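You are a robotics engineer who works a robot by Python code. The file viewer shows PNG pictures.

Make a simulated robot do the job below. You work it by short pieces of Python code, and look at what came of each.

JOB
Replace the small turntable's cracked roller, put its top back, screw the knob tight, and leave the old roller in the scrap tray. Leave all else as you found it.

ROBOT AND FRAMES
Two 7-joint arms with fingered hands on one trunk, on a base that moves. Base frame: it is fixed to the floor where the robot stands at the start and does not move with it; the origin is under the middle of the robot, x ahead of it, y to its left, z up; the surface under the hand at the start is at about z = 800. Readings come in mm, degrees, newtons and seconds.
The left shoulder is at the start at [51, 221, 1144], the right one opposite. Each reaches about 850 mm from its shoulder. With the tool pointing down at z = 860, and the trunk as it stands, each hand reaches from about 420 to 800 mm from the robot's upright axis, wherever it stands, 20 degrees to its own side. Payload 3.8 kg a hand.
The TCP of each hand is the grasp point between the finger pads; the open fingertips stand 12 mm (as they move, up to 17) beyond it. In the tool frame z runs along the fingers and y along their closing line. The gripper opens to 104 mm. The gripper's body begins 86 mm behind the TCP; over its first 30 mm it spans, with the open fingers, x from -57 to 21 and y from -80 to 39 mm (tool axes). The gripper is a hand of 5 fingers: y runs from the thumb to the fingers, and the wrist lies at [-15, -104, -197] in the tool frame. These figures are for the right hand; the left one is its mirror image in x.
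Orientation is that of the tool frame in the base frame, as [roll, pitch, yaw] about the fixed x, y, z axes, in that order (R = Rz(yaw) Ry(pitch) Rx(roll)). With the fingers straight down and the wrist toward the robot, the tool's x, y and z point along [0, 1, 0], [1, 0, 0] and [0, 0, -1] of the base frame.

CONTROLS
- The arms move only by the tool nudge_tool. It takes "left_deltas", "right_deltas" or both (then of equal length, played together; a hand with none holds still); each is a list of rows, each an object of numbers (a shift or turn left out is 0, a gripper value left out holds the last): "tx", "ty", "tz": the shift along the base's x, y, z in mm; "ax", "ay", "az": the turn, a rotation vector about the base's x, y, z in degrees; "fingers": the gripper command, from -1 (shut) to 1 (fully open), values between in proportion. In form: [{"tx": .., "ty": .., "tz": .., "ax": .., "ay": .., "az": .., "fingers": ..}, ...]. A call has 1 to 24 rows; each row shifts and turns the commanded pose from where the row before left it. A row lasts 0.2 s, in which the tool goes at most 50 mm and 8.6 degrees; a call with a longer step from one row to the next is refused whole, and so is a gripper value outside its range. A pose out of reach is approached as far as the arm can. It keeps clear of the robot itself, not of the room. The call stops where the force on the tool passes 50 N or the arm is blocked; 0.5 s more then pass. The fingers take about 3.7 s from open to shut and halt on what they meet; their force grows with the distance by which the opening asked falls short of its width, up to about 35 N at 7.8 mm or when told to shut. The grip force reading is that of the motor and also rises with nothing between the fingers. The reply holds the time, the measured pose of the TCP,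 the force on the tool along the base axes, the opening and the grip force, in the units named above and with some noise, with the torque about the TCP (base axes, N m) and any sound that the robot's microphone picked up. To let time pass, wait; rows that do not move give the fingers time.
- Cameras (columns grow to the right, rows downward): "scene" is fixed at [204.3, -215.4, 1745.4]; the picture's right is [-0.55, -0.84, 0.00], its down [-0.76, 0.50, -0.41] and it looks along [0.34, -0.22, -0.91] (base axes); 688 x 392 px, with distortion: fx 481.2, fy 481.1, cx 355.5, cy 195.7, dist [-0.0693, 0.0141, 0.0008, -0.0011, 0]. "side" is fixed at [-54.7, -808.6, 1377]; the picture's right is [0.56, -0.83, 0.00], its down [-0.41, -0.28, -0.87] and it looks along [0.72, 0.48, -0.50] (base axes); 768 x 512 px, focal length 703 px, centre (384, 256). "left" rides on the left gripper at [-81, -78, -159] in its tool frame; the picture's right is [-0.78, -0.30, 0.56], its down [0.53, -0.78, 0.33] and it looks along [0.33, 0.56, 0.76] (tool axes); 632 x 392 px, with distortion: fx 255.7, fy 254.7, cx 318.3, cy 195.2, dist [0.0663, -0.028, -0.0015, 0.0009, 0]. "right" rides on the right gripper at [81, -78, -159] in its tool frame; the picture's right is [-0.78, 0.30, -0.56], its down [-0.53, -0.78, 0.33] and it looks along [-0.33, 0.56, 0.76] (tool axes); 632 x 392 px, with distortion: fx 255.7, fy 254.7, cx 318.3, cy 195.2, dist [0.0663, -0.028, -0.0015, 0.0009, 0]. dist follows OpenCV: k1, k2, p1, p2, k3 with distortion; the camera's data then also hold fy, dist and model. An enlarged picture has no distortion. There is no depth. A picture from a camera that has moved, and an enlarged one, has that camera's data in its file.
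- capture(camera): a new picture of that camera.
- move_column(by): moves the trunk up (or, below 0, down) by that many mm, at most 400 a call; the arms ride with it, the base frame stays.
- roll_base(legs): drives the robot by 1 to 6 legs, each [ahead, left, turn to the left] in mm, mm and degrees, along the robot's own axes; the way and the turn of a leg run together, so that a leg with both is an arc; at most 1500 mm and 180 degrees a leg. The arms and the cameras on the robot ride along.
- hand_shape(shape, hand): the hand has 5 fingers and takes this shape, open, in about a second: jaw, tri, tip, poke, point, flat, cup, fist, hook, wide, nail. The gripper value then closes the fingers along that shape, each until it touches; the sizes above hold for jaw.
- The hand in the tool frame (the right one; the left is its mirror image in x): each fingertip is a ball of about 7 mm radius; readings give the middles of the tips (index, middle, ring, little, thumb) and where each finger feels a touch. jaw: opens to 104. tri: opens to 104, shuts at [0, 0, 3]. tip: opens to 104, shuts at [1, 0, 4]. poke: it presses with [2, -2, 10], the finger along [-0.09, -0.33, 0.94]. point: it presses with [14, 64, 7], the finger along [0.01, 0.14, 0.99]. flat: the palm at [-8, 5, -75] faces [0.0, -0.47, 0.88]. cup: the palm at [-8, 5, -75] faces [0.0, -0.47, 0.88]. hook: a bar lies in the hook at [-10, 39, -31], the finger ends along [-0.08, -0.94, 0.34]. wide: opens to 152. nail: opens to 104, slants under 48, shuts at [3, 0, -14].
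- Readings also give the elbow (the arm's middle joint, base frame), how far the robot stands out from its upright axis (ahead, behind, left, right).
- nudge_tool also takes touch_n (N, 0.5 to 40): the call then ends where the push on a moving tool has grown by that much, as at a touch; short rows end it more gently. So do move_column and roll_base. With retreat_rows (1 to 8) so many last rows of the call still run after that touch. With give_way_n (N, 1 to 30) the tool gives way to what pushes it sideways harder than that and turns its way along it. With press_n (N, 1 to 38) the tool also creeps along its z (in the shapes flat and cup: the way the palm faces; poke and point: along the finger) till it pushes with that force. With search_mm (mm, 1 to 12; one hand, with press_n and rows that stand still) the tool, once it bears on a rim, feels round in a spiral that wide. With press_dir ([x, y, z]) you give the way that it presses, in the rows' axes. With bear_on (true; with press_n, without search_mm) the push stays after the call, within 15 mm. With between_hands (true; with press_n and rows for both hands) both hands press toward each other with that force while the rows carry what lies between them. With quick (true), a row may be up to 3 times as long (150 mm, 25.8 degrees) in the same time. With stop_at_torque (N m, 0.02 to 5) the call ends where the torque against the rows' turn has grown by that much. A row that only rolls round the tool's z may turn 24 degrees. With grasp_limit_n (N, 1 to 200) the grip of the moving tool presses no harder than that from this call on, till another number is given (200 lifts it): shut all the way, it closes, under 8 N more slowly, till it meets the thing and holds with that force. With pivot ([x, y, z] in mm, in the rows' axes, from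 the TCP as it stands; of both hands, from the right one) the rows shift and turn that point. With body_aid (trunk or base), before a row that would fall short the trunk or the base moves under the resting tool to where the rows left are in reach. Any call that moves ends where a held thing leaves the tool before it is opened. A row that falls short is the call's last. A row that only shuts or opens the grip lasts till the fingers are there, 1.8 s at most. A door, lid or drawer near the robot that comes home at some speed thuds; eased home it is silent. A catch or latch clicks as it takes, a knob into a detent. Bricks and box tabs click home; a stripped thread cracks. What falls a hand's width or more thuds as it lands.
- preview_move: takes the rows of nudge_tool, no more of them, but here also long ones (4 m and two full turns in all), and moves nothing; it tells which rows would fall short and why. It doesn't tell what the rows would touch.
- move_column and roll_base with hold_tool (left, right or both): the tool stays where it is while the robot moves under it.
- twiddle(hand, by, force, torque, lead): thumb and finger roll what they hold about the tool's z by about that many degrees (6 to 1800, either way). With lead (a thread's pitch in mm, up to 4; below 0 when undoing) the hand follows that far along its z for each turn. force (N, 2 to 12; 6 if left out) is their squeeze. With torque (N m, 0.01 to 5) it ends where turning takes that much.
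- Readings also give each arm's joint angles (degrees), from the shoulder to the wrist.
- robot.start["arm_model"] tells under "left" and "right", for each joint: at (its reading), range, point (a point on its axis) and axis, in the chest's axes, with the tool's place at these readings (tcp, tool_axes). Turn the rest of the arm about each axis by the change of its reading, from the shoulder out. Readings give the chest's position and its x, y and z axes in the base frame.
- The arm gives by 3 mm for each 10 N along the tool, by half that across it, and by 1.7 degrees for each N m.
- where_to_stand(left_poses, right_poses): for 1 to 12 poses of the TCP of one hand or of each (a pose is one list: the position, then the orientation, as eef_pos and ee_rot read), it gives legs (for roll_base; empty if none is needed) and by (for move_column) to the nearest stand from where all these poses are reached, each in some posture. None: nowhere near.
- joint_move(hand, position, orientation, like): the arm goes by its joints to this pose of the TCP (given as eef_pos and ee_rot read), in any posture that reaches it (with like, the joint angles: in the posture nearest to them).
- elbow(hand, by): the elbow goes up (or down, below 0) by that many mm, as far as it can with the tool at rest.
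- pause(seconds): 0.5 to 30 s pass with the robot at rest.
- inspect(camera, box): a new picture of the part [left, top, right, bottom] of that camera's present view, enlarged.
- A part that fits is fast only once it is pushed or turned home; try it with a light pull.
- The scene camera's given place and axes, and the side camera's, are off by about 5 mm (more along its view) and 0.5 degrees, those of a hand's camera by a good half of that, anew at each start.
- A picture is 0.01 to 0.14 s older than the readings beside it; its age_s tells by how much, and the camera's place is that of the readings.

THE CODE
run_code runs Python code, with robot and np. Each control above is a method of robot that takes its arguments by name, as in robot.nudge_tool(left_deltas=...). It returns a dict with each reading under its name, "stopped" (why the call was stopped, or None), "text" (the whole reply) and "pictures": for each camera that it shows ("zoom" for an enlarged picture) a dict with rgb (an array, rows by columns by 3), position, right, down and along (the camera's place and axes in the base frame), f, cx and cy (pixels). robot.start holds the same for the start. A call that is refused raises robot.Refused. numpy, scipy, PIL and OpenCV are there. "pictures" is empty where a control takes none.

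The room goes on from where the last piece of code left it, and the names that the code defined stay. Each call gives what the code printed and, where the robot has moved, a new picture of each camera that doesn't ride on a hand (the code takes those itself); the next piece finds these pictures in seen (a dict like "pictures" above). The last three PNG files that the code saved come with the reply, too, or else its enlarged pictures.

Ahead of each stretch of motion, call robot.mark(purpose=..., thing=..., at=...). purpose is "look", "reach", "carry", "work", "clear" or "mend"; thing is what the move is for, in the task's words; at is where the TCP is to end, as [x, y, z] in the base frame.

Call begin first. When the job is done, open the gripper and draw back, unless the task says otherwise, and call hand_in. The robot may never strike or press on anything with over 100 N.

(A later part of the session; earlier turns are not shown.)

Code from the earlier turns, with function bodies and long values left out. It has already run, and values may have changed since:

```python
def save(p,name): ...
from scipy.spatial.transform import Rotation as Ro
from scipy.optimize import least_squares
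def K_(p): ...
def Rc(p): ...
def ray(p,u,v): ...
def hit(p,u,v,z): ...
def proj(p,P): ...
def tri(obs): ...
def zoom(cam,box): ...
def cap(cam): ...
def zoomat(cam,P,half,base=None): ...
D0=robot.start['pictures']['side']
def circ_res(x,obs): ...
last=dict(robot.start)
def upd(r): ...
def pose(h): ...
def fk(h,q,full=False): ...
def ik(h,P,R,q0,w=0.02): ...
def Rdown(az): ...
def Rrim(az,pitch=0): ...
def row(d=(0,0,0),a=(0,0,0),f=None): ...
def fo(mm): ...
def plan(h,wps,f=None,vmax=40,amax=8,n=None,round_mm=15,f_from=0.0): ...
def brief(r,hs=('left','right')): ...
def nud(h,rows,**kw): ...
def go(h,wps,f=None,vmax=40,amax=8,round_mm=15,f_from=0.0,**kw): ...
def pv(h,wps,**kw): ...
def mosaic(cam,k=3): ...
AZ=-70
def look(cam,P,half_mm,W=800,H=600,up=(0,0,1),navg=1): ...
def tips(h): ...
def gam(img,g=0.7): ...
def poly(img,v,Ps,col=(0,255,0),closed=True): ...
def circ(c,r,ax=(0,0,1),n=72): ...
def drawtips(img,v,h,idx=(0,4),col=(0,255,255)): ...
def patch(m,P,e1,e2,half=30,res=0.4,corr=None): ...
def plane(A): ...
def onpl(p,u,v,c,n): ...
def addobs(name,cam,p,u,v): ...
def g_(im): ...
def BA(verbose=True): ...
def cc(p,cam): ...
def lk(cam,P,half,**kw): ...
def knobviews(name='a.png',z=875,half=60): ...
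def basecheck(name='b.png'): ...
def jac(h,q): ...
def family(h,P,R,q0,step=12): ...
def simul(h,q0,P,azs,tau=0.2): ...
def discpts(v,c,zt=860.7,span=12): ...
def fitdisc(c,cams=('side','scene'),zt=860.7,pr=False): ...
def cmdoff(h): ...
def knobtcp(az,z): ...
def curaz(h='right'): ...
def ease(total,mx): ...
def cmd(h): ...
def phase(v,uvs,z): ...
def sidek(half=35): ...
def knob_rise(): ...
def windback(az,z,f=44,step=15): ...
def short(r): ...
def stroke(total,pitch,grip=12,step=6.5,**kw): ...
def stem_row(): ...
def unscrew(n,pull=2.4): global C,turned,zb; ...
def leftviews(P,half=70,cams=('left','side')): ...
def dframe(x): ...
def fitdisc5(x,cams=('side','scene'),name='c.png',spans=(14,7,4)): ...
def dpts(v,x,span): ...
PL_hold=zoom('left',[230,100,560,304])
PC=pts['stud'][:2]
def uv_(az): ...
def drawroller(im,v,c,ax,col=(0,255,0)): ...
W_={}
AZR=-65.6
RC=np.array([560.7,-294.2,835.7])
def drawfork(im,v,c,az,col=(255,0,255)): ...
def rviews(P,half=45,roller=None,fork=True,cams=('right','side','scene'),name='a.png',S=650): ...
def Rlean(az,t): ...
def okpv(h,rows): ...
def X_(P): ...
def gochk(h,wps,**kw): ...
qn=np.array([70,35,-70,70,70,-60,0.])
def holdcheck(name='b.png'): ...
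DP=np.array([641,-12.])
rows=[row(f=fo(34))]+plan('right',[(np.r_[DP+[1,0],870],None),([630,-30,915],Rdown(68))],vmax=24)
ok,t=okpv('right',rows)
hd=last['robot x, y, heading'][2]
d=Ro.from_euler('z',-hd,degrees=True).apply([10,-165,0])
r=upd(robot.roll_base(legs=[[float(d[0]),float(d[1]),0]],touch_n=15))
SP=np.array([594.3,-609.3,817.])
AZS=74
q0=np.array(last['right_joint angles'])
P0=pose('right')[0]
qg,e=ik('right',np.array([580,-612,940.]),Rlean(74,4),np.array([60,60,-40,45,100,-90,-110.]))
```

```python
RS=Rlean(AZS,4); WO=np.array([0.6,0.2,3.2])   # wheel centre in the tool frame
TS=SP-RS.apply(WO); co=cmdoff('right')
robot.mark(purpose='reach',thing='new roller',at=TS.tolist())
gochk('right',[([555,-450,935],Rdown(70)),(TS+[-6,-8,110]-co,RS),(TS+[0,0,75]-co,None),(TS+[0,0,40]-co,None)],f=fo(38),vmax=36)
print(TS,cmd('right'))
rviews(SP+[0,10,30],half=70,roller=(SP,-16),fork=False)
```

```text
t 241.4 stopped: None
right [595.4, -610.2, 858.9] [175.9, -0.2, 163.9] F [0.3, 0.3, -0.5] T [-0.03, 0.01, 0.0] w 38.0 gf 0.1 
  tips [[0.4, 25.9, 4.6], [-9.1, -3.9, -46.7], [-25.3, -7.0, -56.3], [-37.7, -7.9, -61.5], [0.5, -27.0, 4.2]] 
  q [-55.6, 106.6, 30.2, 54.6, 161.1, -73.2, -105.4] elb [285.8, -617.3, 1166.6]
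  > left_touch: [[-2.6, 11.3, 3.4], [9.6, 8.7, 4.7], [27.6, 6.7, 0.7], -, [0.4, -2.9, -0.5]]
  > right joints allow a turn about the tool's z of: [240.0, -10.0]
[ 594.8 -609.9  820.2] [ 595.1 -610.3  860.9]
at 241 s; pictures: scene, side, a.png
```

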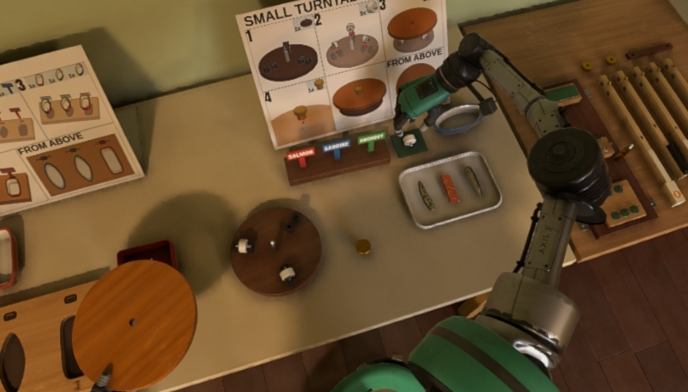

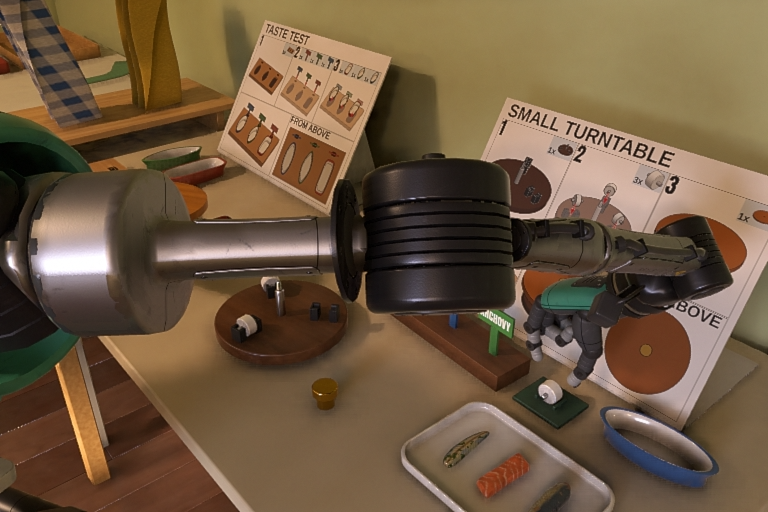

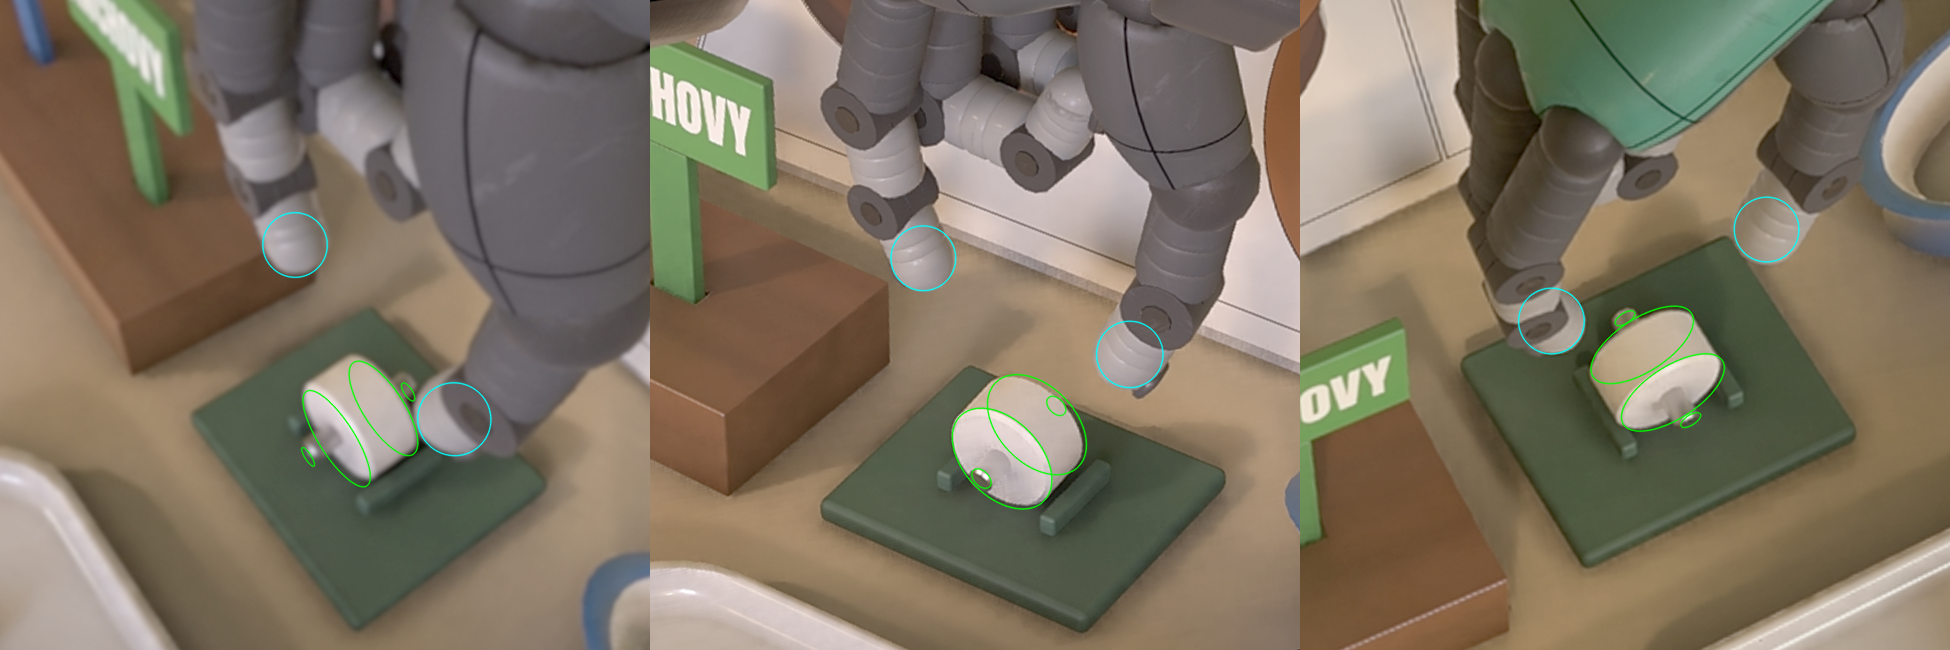

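```python
rows=[row(np.array([-0.2,0.3,-38.6])*k) for k in(0.14,0.22,0.22,0.2,0.14,0.08)]+[row(f=-1),row()]
ok,t=okpv('right',rows); assert ok,t
r=nud('right',rows,grasp_limit_n=9)
rviews(SP+[0,0,5],half=38,roller=(SP,-16),fork=False)
```

```text
t 245.1 stopped: None
right [593.6, -609.0, 822.4] [176.2, 0.2, 164.0] F [-0.2, 0.2, -0.1] T [0.02, 0.0, -0.02] w 19.5 gf 9.5 
  tips [[0.0, 16.3, 4.2], [-9.0, -2.9, -55.6], [-24.6, -6.1, -63.7], [-36.2, -5.4, -68.6], [0.5, -18.4, 3.7]] 
  q [-65.9, 107.6, 35.1, 52.8, 164.4, -70.3, -109.7] elb [300.5, -610.4, 1150.9]
  > left_mean force: [0.05, -0.05, -3.05]
  > left_touch: [[-6.3, 9.8, 3.8], [12.9, 9.7, 5.1], [27.9, 8.7, 1.9], -, [-0.3, -3.7, -1.0]]
  > right_mean force: [0.02, 0.05, -0.16]
  > right_touch: [[-0.4, 11.0, 4.5], -, -, -, [-0.2, -12.6, 1.9]]
  > right joints allow a turn about the tool's z of: [220.0, 0.0]
at 245 s; pictures: scene, side, a.png
```

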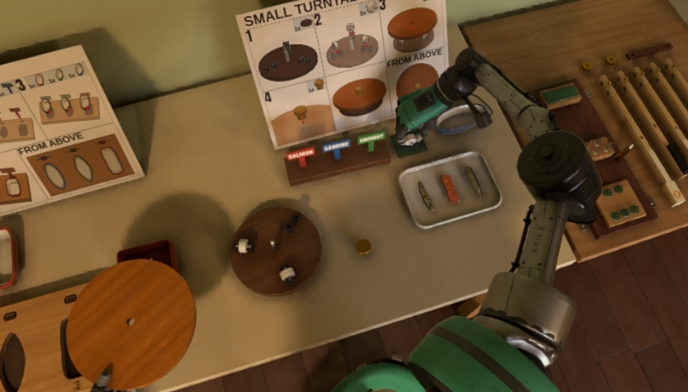

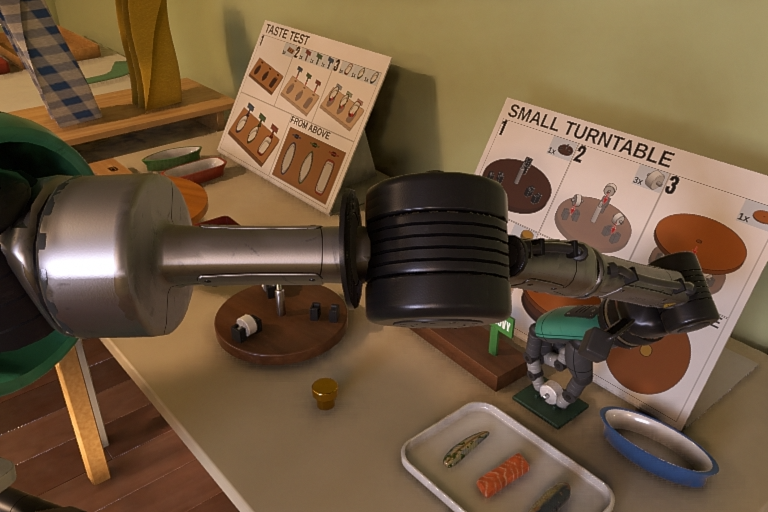

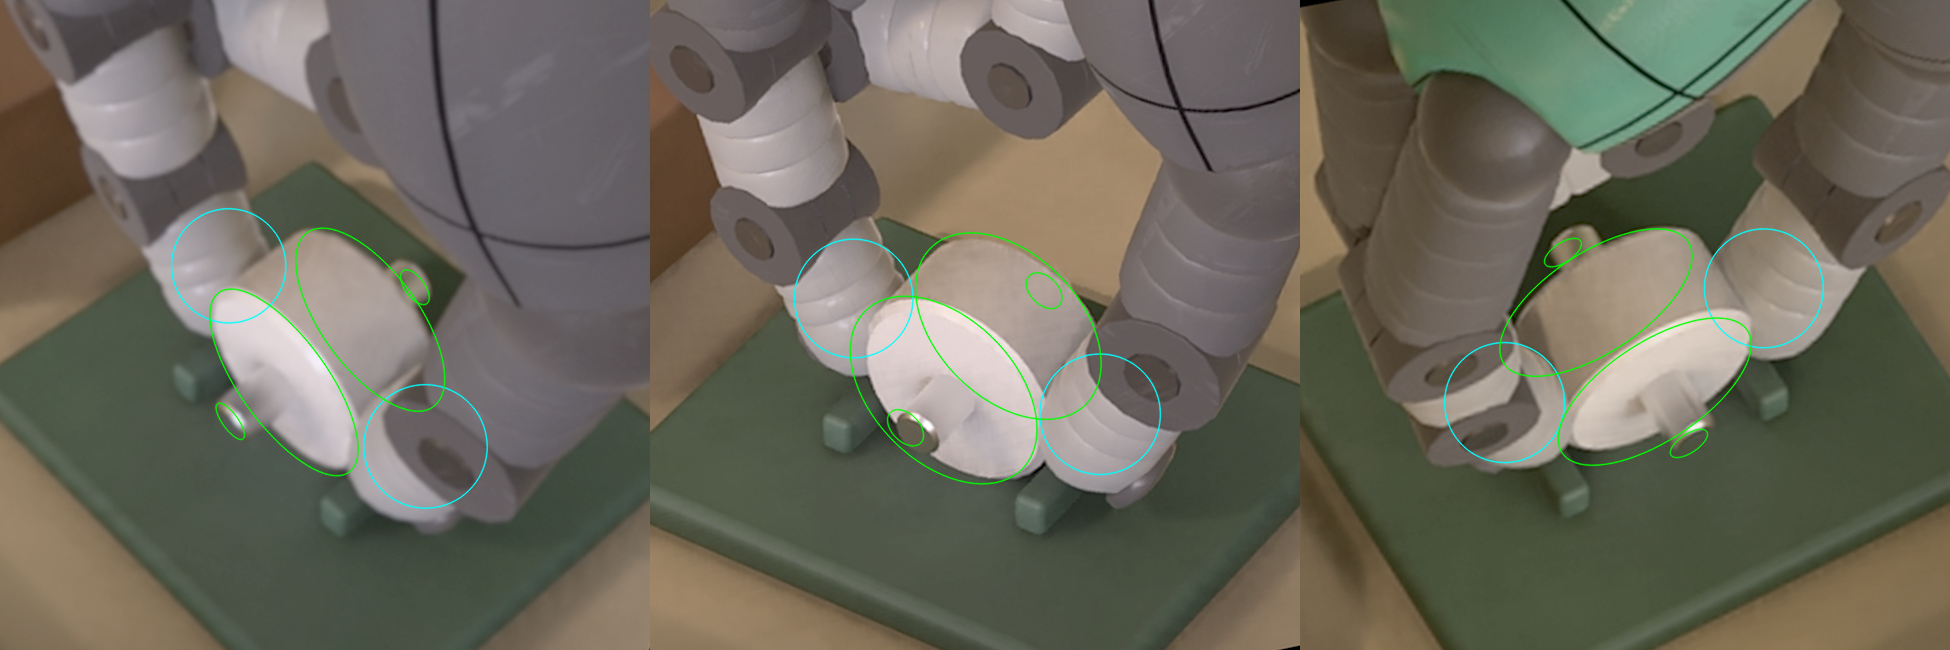

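```python
robot.mark(purpose='carry',thing='new roller',at=[562,-294,839.5])
p=pose('right')[0]; co=cmdoff('right'); TF=np.array([562.4,-293.8,860.])
w=[(p+[-1,-2,70],None),(p+[-25,0,108],Rlean(68,2)),([545,-450,930],Rdown(45)),(TF+[-1,-6,50]-co,Rdown(24.2)),(TF-co,None)]
print(okpv('right',plan('right',w+[(TF+[0,0,-24],None)],vmax=32)))
gochk('right',w,vmax=30)
print(cmd('right'))
rviews(RC+[0,0,12],half=38,fork=True,S=700); holdcheck()
```

```text
(True, 'every row is in reach')
t 249.8 stopped: None
right [562.3, -292.2, 859.6] [179.6, -0.4, 114.2] F [-0.2, 0.9, -0.3] T [-0.01, 0.01, 0.03] w 19.5 gf 9.0 
  tips [[0.0, 16.3, 4.2], [-8.4, -2.9, -58.9], [-25.0, -4.9, -65.2], [-37.5, -5.6, -70.5], [0.5, -18.4, 3.7]] 
  q [-51.7, 111.4, 40.1, 122.6, 53.1, -40.3, 59.3] elb [306.2, -603.0, 1187.4]
  > left_touch: [[-7.9, 10.4, 4.5], [11.7, 9.2, 4.0], [27.8, 8.5, 2.4], -, [-0.8, -4.2, -1.0]]
  > right_touch: [[-0.2, 10.8, 3.5], -, -, -, [-0.6, -13.7, 2.4]]
  > right joints allow a turn about the tool's z of: [110.0, -20.0]
[ 562.6 -292.9  860.2]
at 250 s; pictures: scene, side, b.png
```

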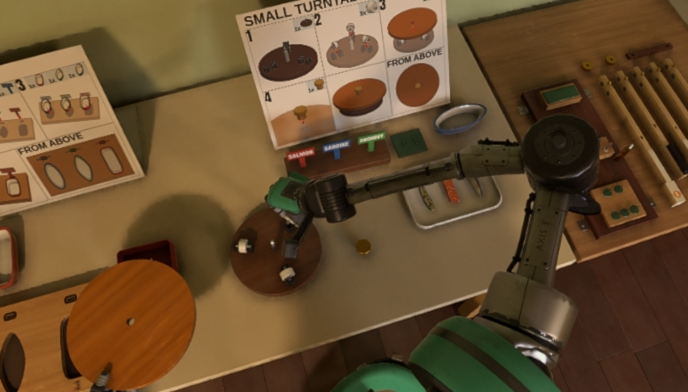

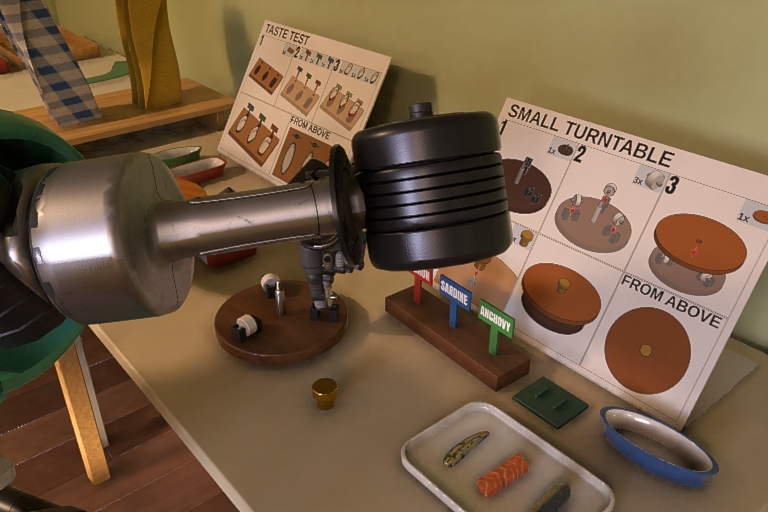

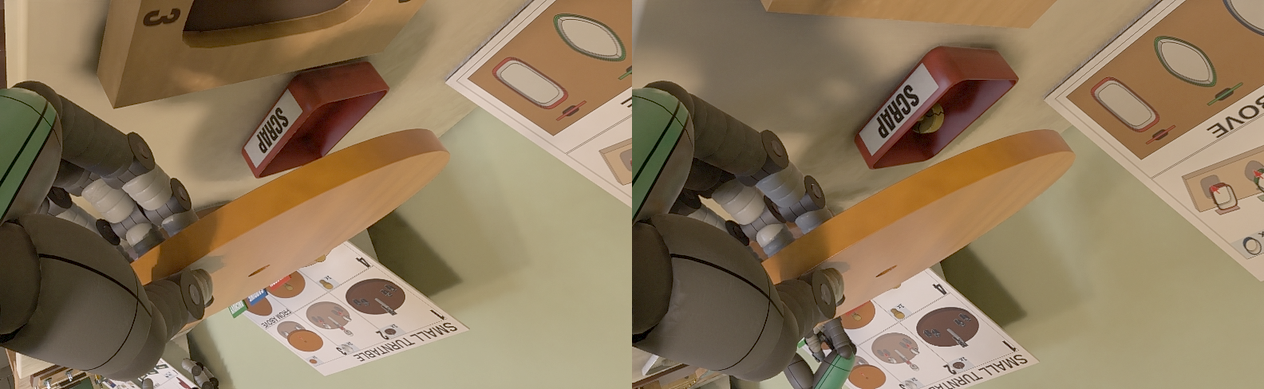

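```python
rviews(RC+[0,0,12],half=32,roller=(RC+[0,0,20.5],AZR),fork=True,S=620)
v=lk('left',RC+[0,0,12],32,W=620,H=620,navg=3); W_['left']=v; im=gam(v['rgb'],0.6); drawroller(im,v,RC+[0,0,20.5],uv_(AZR)); drawfork(im,v,RC,AZR); save(im,'b.png')
```

```text
at 250 s; pictures: a.png, b.png
```

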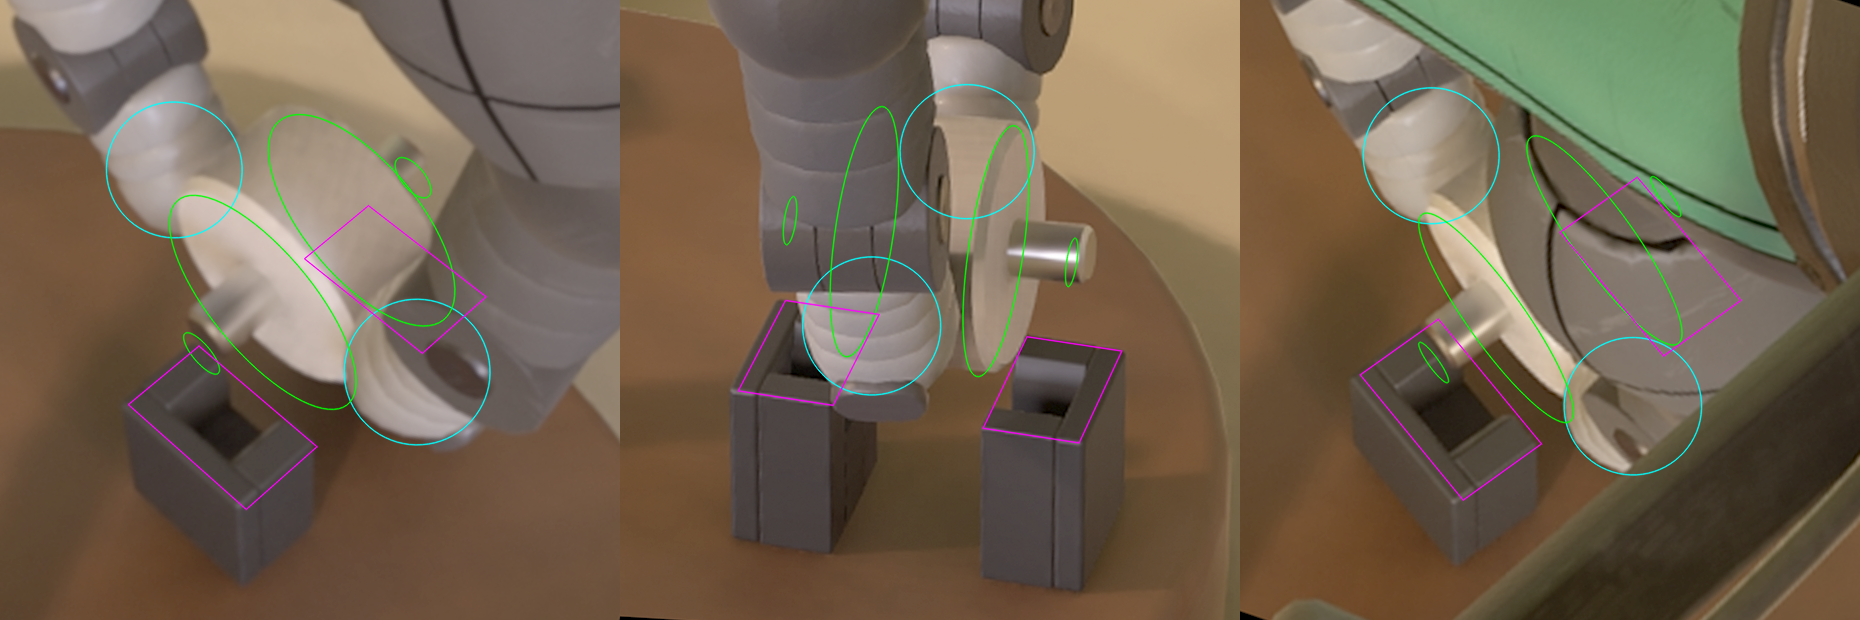

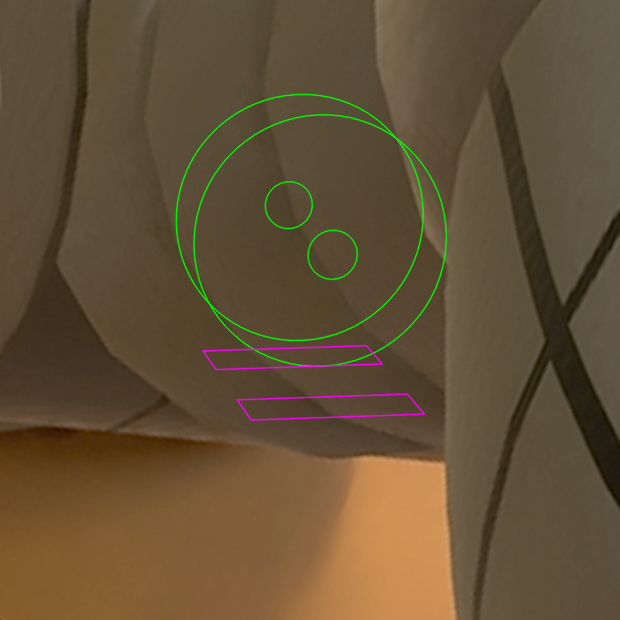

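```python
aR,tR=uv_(AZR),uv_(AZR+90)
Eo,eo=tri([(W_['side'],468,253),(W_['right'],402,152)]); Ei,ei=tri([(W_['right'],206,329),(W_['scene'],207,347)])
for E,e in((Eo,eo),(Ei,ei)): print(E,e,[round((E-RC)@k,1) for k in(aR,tR,np.array([0,0,1.]))])
def rres(x):
    c=RC+x[0]*aR+x[1]*tR+[0,0,x[2]]; a=uv_(AZR+x[3])+[0,0,np.radians(x[4])]
    o=np.r_[proj(W_['side'],c+x[5]*a)[0]-[468,253],(proj(W_['right'],c+x[5]*a)[0]-[402,152])*0.4,proj(W_['right'],c-x[5]*a)[0]-[206,329],proj(W_['scene'],c-x[5]*a)[0]-[207,347],proj(W_['side'],c+7*a)[0]-[392,247],proj(W_['right'],c-7*a)[0]-[258,283],x[3]*0.5,x[4]*0.5]
    return o
g=least_squares(rres,[0,0,21,0,0,14]); print(g.x,g.fun)
```

```text
[ 569.9 -308.   856.1] [0.38, 0.38] [np.float64(16.3), np.float64(2.7), np.float64(20.4)]
[ 554.6 -281.7  859.6] [0.4, 0.4] [np.float64(-13.9), np.float64(-0.4), np.float64(23.9)]
[ 1.4  1.7 20.7  4.  -3.4 14.7] [-0.4  1.5 -1.1  3.5  2.5  2.8 -4.6 -3.7  2.1 -4.2  3.1  1.7  2.  -1.7]
at 250 s; pictures: none, as the robot has not moved
```

```python
d=-1.6*aR-1.4*tR
r=nud('right',[row(d*0.6+[0,0,-1],(0,0,-0.5)),row(d*0.4+[0,0,-1.5],(0,0,-0.5)),row((0,0,-2)),row((0,0,-2)),row((0,0,-2)),row((0,0,-1.5))],touch_n=2.5)
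rviews(RC+[0,0,8],half=30,roller=(RC+[0,0,10.7],AZR),fork=True,S=620)
```

```text
t 251.4 stopped: None
right [560.3, -293.9, 849.3] [-179.9, -0.1, 113.0] F [-0.5, 0.1, -0.2] T [-0.03, -0.02, 0.01] w 19.6 gf 9.4 
  tips [[0.0, 16.3, 4.2], [-8.4, -2.9, -58.9], [-25.0, -4.9, -65.2], [-37.5, -5.6, -70.5], [0.5, -18.4, 3.7]] 
  q [-50.2, 113.4, 36.9, 122.8, 50.6, -40.0, 64.0] elb [310.9, -593.9, 1193.9]
  > left_touch: [[-8.2, 9.7, 3.9], [11.6, 9.2, 3.9], [27.3, 8.7, 2.0], -, [-0.8, -3.7, -0.7]]
  > right_touch: [[0.4, 10.7, 2.9], -, -, -, [0.4, -12.7, 2.9]]
  > right joints allow a turn about the tool's z of: [110.0, -20.0]
at 251 s; pictures: scene, side, a.png
```

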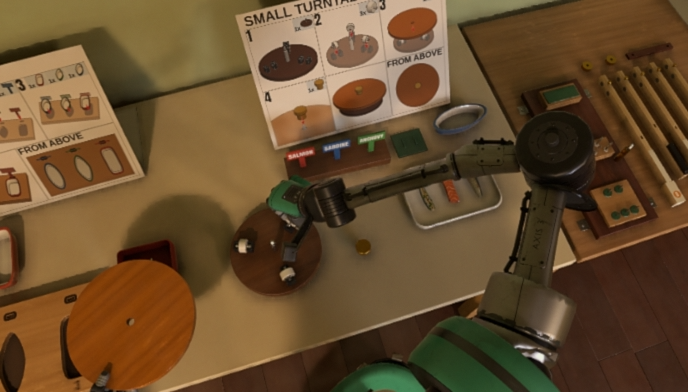

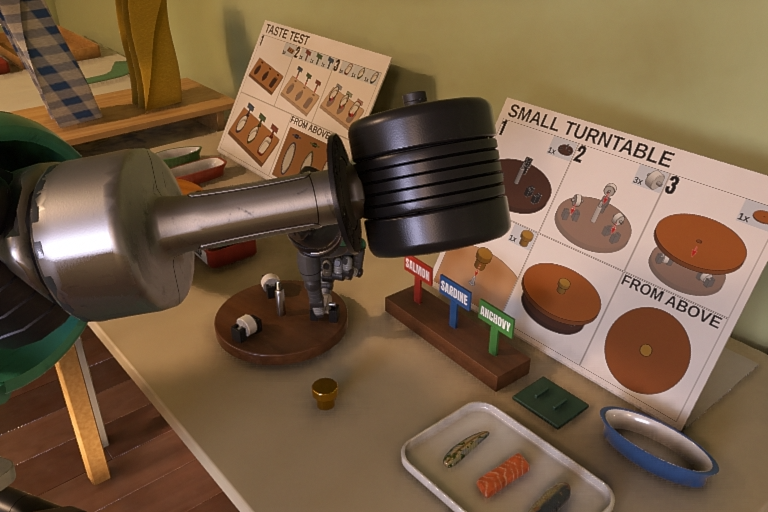

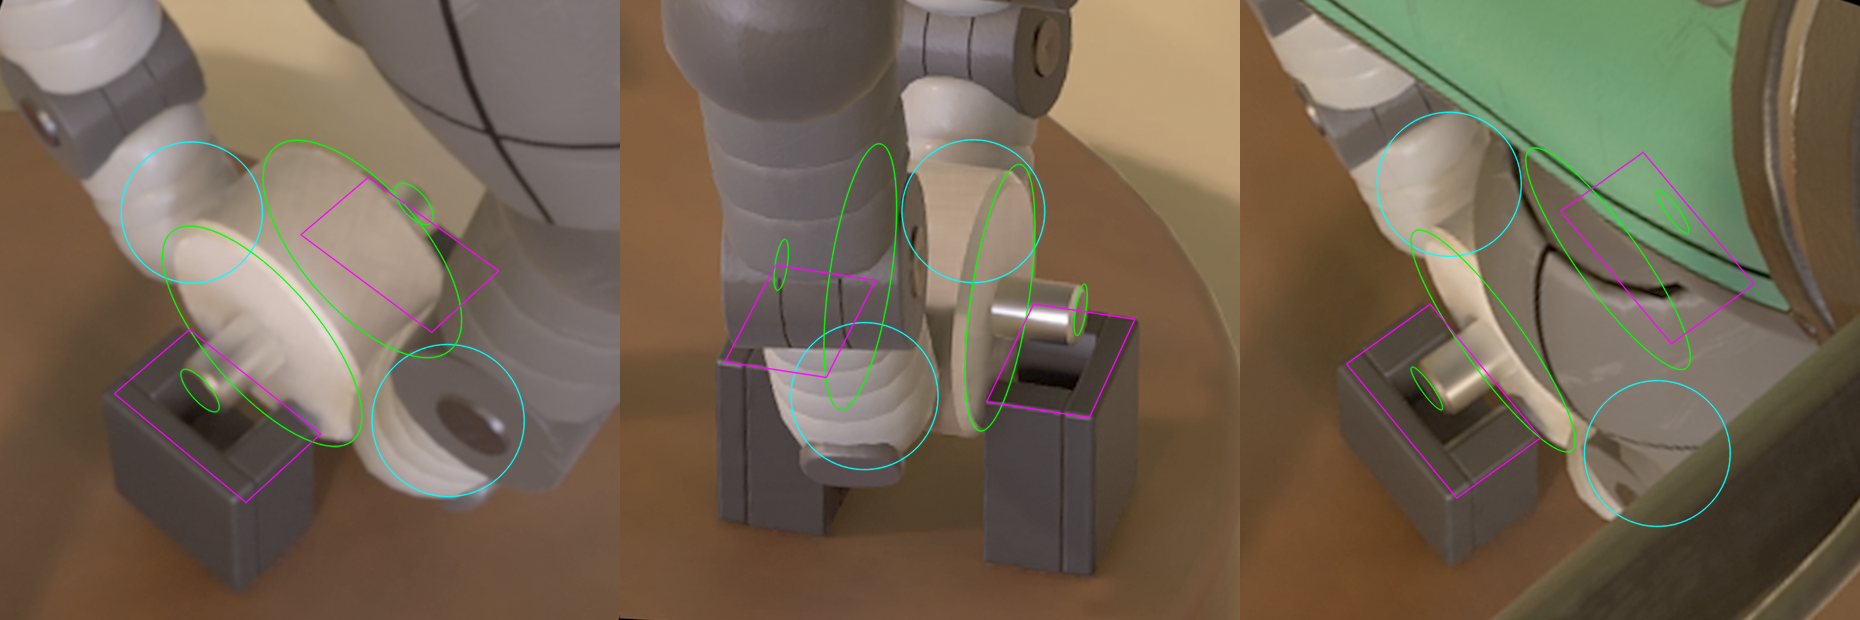

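```python
r=nud('right',[row((0,0,-1.7))]*8,touch_n=2.5); print(cmd('right'))
rviews(RC+[0,0,3],half=30,roller=(RC,AZR),fork=True,S=620)
```

```text
t 253.3 stopped: stopped in row 7 (right hand): the force on the tool changed by as much as was asked; the commanded pose now lies on the row's line, as far along as the tool got
right [560.4, -293.0, 842.9] [-179.9, -0.2, 113.0] F [0.9, 0.7, 0.1] T [-0.01, -0.01, 0.02] w 19.5 gf 9.3 
  tips [[0.0, 16.3, 4.2], [-8.4, -2.9, -58.9], [-25.0, -4.9, -65.2], [-37.5, -5.6, -70.5], [0.0, -18.6, 2.4]] 
  q [-51.2, 113.6, 36.8, 122.5, 49.2, -39.4, 65.1] elb [312.4, -594.4, 1191.2]
  > left_touch: [[-9.8, 9.9, 3.5], [11.9, 8.5, 4.6], [26.7, 8.9, 1.9], -, [-0.5, -4.9, -0.3]]
  > right_touch: [[0.0, 12.1, 3.4], -, -, -, [-0.7, -13.2, 2.5]]
  > right joints allow a turn about the tool's z of: [110.0, -20.0]
  > stopped in row 7 (right hand): the force on the tool changed by as much as was asked; the commanded pose now lies on the row's line, as far along as the tool got
[ 560.4 -292.2  842.8]
at 253 s; pictures: scene, side, a.png
```

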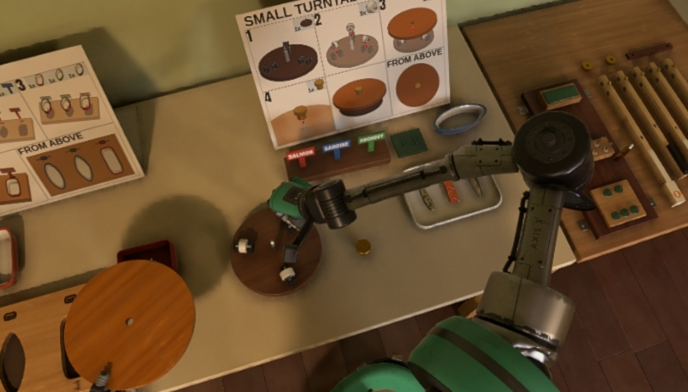

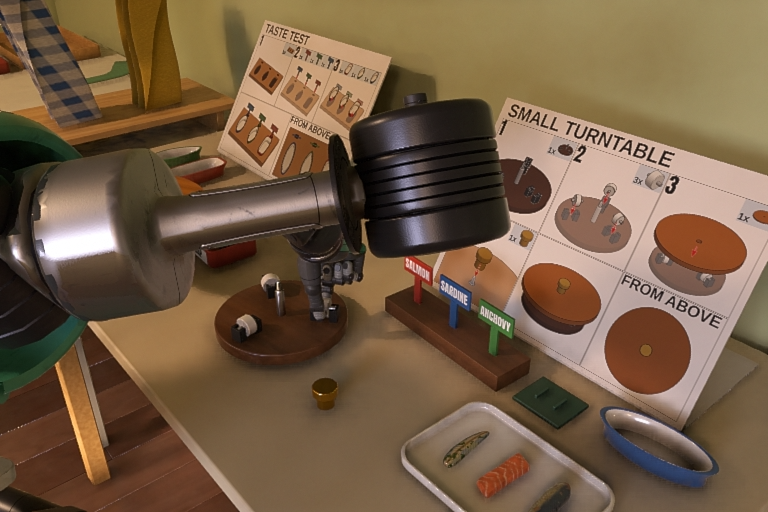

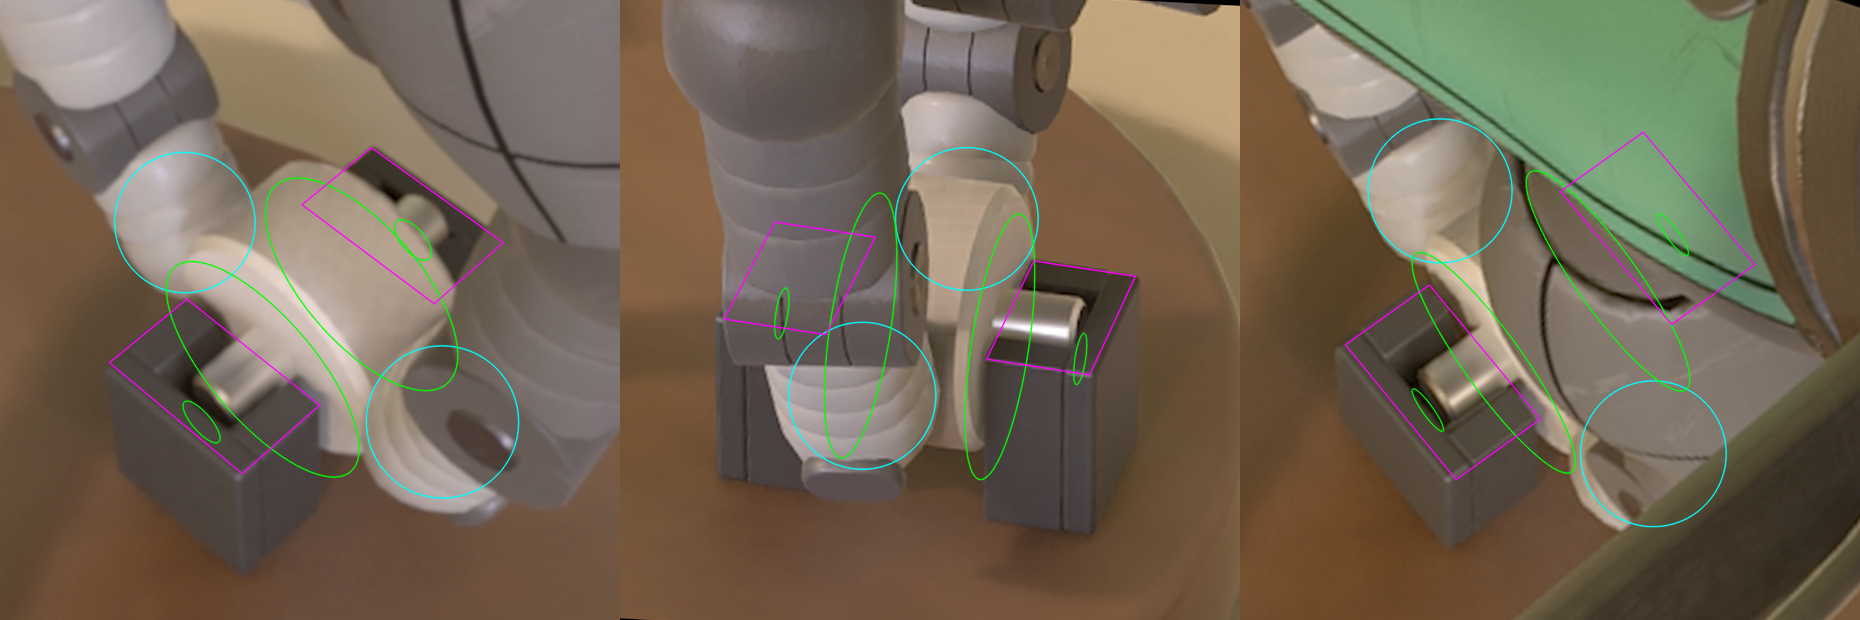

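```python
robot.mark(purpose='work',thing='new roller',at=[561,-292.5,838])
r=nud('right',[row(0.4*tR+[0,0,-0.6]),row(0.3*tR+[0,0,-1.0])]+[row((0,0,-1.1))]*4+[row(),row()],touch_n=7); print(cmd('right'))
rviews(RC+[0,0,3],half=30,roller=(RC,AZR),fork=True,S=620)
```

```text
t 255.2 stopped: None
right [560.9, -291.5, 839.1] [-180.0, -0.2, 113.2] F [1.2, 1.1, 5.5] T [0.0, 0.0, 0.0] w 19.6 gf 9.0 
  tips [[0.0, 16.3, 4.2], [-8.4, -2.9, -58.9], [-25.0, -4.9, -65.2], [-37.5, -5.6, -70.5], [0.0, -18.6, 2.4]] 
  q [-50.1, 115.3, 34.4, 121.9, 47.9, -37.8, 67.5] elb [319.5, -593.2, 1195.0]
  > left_mean force: [0.1, -0.3, -2.87]
  > left_touch: [[-3.7, 10.5, 4.2], [8.2, 9.7, 6.7], [25.8, 6.2, 0.2], -, [0.4, -3.9, -1.0]]
  > right_mean force: [0.76, 0.96, 5.14]
  > right_touch: [[-0.3, 11.7, 3.8], -, -, -, [-0.1, -13.6, 1.7]]
  > right joints allow a turn about the tool's z of: [100.0, -20.0]
[ 561.4 -291.8  836.8]
at 255 s; pictures: scene, side, a.png
```

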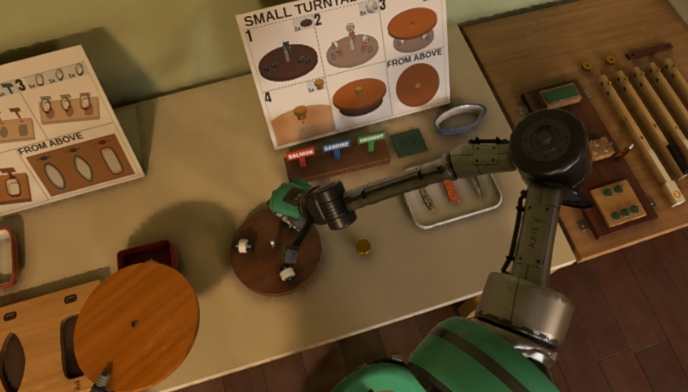

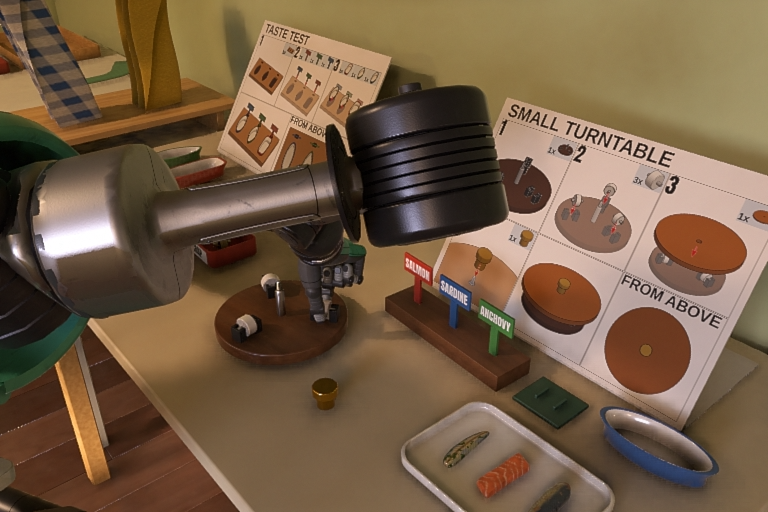

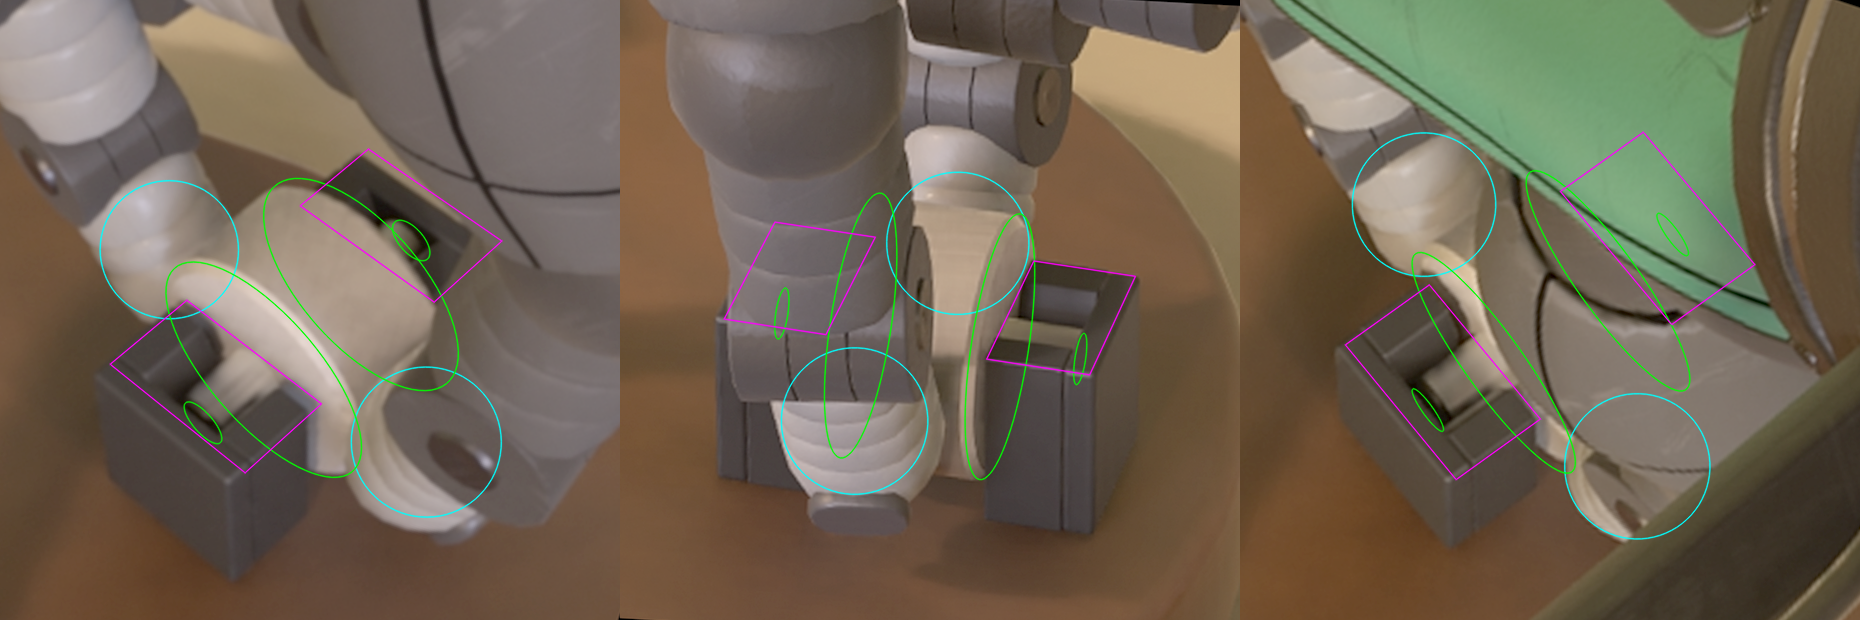

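```python
kv=[lk(c,[443,-386,820],30,W=600,H=600,navg=2) for c in('side','scene')]; ims=[]
for v in kv:
    im=gam(v['rgb'],0.6); poly(im,v,circ([442.6,-386,828.5],16)); poly(im,v,circ([442.6,-386,800],11)); ims.append(im)
save(np.hstack(ims),'a.png')
def blocked(q,P,cam):
    pts=fk('right',q,True)[2]; o=np.array(cam); best=1e9
    for a,b,rad in((pts[1],pts[3],45),(pts[3],pts[3],75),(pts[3],pts[5],35),(pts[5],pts[6],45)):
        for s in np.linspace(0,1,12):
            X=a+(b-a)*s; d=(P-o)/np.linalg.norm(P-o); best=min(best,np.linalg.norm(np.cross(X-o,d))-rad)
    return round(best)
PP=np.r_[PC,875]
q=np.array(last['right_joint angles']); P0=pose('right')[0]+[0,0,60]
for s in np.linspace(0,1,15): q,e=ik('right',P0+(np.array([438,-395,880])-P0)*s,Rdown(23+67*s),q)
print('wait',np.round(q),e)
fam=family('right',np.array([438,-395,880.]),Rdown(90),q)
for qq in fam[::2]: print('     ',np.round(qq),np.round(fk('right',qq,True)[2][3]),blocked(qq,PP,D0['position']))
for nm,qs in(('natural',np.array([60,55,-50,90,110,-90,-90.])),('natural hi',np.array([100,60,-100,90,110,-90,-90.])),('flipped',np.array([-40,130,30,90,150,-70,-100.]))):
    print(nm); qq=qs
    for az in range(150,-41,-10):
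        qq,e=ik('right',np.r_[PC,890],Rdown(az),qq)
        if az%30==0: print('  ',az,np.round(qq),round(e,1),np.round(fk('right',qq,True)[2][3]),np.linalg.pinv(jac('right',qq))@np.array([0,0,0,0,0,1.]),blocked(qq,PP,D0['position']))
```

```text
wait [-35.  71.  38. 122. 107. -73. -62.] 0.0013818918840275548
      [-61.  78.  59. 122. 114. -65. -65.] [ 166. -657. 1118.] 9
      [-43.  74.  44. 122. 110. -70. -63.] [ 162. -653. 1092.] 25
      [-27.  67.  33. 122. 104. -77. -61.] [ 158. -643. 1050.] 46
      [-13.  56.  26. 122.  96. -89. -59.] [ 157. -616.  993.] 58
      [  -3.   42.   25.  122.   86. -103.  -59.] [ 164. -569.  936.] 54
natural
   150 [  70.   41.  -58.   81.  104. -106.  -97.] 0.0 [ 384. -488. 1049.] [ 0.2 -0.3 -0.2 -0.3 -0.1 -0.5 -0.8] -35
   120 [ 64.  50. -54.  93. 105. -88. -72.] 0.0 [ 354. -534. 1046.] [ 0.2 -0.3 -0.1 -0.4  0.1 -0.6 -0.9] -31
   90 [ 58.  61. -52. 106.  97. -69. -43.] 0.0 [ 320. -575. 1055.] [ 0.1 -0.3  0.  -0.5  0.4 -0.6 -1.1] -24
   60 [ 55.  67. -52. 119.  77. -58.  -3.] 0.0 [ 298. -597. 1067.] [ 0.1 -0.1  0.  -0.4  0.9 -0.1 -1.5] -20
   30 [ 53.  65. -52. 127.  50. -68.  40.] 0.0 [ 299. -592. 1057.] [ 0.   0.2  0.  -0.2  0.7  0.6 -1.2] -16
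   0 [ 54.  55. -54. 129.  34. -91.  71.] 0.0 [ 323. -558. 1028.] [-0.1  0.4  0.1  0.1  0.4  0.8 -0.9] -12
   -30 [  56.   43.  -56.  123.   26. -115.   94.] 0.0 [ 350. -504. 1002.] [-0.   0.4 -0.   0.3  0.2  0.7 -0.7] -15
natural hi
   150 [  94.   45.  -93.   81.  124.  -91. -103.] 0.0 [ 395. -500. 1127.] [ 0.  -0.3 -0.  -0.3 -0.1 -0.6 -0.8] 11
   120 [ 94.  56. -93.  93. 124. -73. -79.] 0.0 [ 365. -547. 1129.] [-0.  -0.4  0.  -0.4  0.1 -0.7 -0.9] -7
   90 [ 96.  66. -96. 106. 113. -54. -47.] 0.0 [ 332. -583. 1136.] [-0.1 -0.3  0.2 -0.5  0.6 -0.6 -1.3] -19
   60 [  98.   71. -100.  119.   85.  -44.    0.] 0.0 [ 310. -602. 1140.] [-0.1 -0.1  0.1 -0.4  1.2 -0.  -1.8] -26
   30 [ 96.  70. -99. 127.  55. -55.  51.] 0.0 [ 315. -598. 1137.] [ 0.1  0.2 -0.  -0.2  0.7  0.7 -1.4] -26
   0 [ 95.  61. -97. 129.  45. -79.  87.] 0.0 [ 348. -568. 1132.] [ 0.   0.4 -0.   0.1  0.   0.8 -1. ] -14
   -30 [  93.   50.  -95.  123.   49. -100.  114.] 0.0 [ 383. -521. 1124.] [ 0.1  0.4 -0.1  0.3 -0.3  0.6 -0.9] 1
flipped
   150 [ -58.  146.   42.   81.  154.  -77. -120.] 0.0 [ 400. -460. 1229.] [-0.2  0.3  0.1 -0.3 -0.2 -0.6 -0.7] 74
   120 [-51. 137.  36.  93. 158. -58. -99.] 0.0 [ 375. -503. 1243.] [-0.3  0.2  0.3 -0.4 -0.  -0.7 -0.7] 64
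   90 [-39. 134.  24. 106. 160. -34. -77.] 0.0 [ 347. -526. 1270.] [-0.4 -0.1  0.5 -0.5 -0.1 -0.9 -0.8] 67
   60 [-28. 143.  11. 119. 164.  -8. -52.] 0.0 [ 330. -498. 1320.] [-0.3 -0.6  0.4 -0.4 -0.5 -0.9 -0.7] 70
   30 [-34. 130.  26. 127.  56. -33.  73.] 0.0 [ 330. -546. 1272.] [ 0.3  0.1 -0.4 -0.2  0.5  1.  -1.3] 61
   0 [-41. 136.  35. 129.  55. -57. 106.] 0.0 [ 355. -513. 1273.] [ 0.2 -0.3 -0.3  0.1 -0.3  0.7 -0.9] 73
   -30 [-46. 146.  42. 123.  69. -74. 130.] 0.0 [ 380. -462. 1276.] [ 0.2 -0.3 -0.2  0.3 -0.6  0.5 -0.7] 90
at 255 s; pictures: a.png
```

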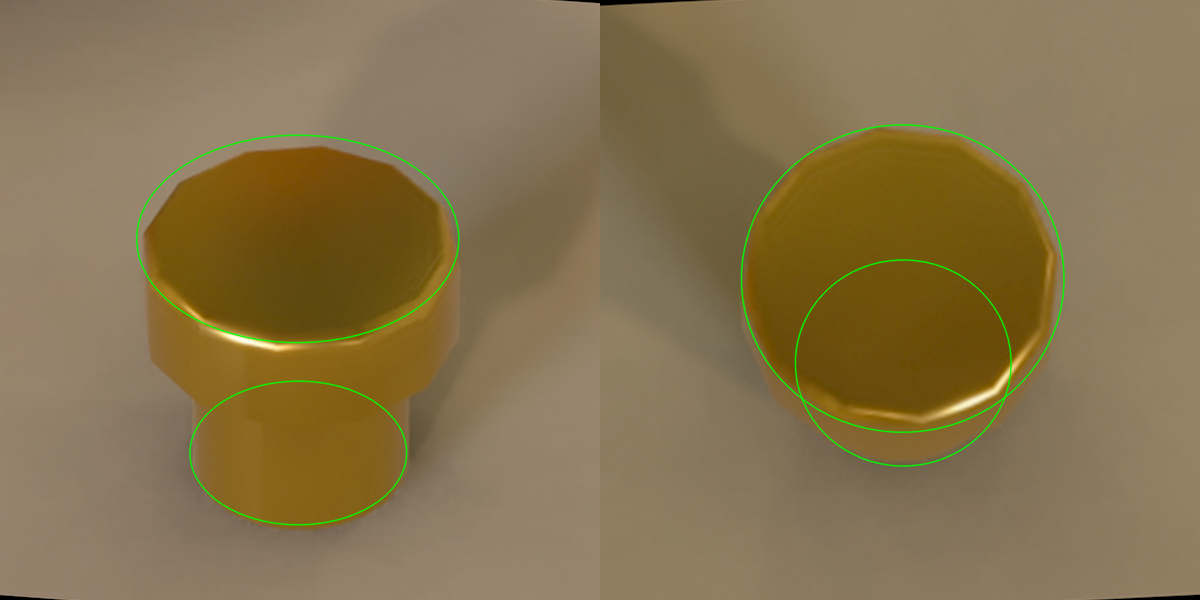

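```python
KP=np.array([442.8,-386.1]); WAIT=np.array([440,-392,880.])
robot.mark(purpose='clear',thing='new roller',at=WAIT.tolist())
p=pose('right')[0]
rows=[row((0,0,1.2),f=fo(40)),row(f=fo(40))]+plan('right',[(p+[0,0,45],None),(p+[-25,-45,62],Rdown(40)),(WAIT,Rdown(90))],vmax=24,round_mm=10)
ok,t=okpv('right',rows); assert ok,t
r=nud('right',rows)
v1=lk('side',[PC[0],PC[1],830],105,W=900,H=700,navg=3); v2=lk('scene',[PC[0],PC[1],830],105,W=800,H=700,navg=3); save(gam(np.hstack([v1['rgb'],v2['rgb']]),0.6),'a.png')
v3=lk('right',[PC[0],PC[1],830],105,W=900,H=700,navg=3); save(gam(v3['rgb'],0.6),'b.png')
zL=uv_(AZ+24); xL=uv_(AZ+24-90)
XD=fitdisc5(np.r_[pose('left')[0][:2]+90*zL[:2],927,0,0],cams=('scene','left'))
```

```text
t 258.6 stopped: None
right [441.0, -394.2, 880.4] [180.0, 0.1, -180.0] F [-0.4, 0.0, 0.4] T [0.01, -0.01, 0.0] w 41.8 gf 0.1 
  tips [[0.4, 28.4, 3.6], [-8.9, -4.2, -47.1], [-25.3, -6.4, -56.1], [-37.1, -8.0, -62.8], [0.1, -28.2, 3.0]] 
  q [-27.0, 68.8, 32.5, 122.2, 104.9, -76.0, -60.9] elb [162.5, -647.9, 1057.9]
  > left_touch: [[-3.6, 10.9, 3.9], [10.7, 9.2, 5.2], [26.2, 6.8, 2.1], -, [0.4, -3.6, -1.1]]
  > right joints allow a turn about the tool's z of: [60.0, -150.0]
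disc [515.8  30.8 922.9  -1.2   6. ] [96, 8] 0.24 far side up by -3.3 deg; +x(tool) side up by 5.2
at 259 s; pictures: scene, side, a.png, b.png, c.png
```

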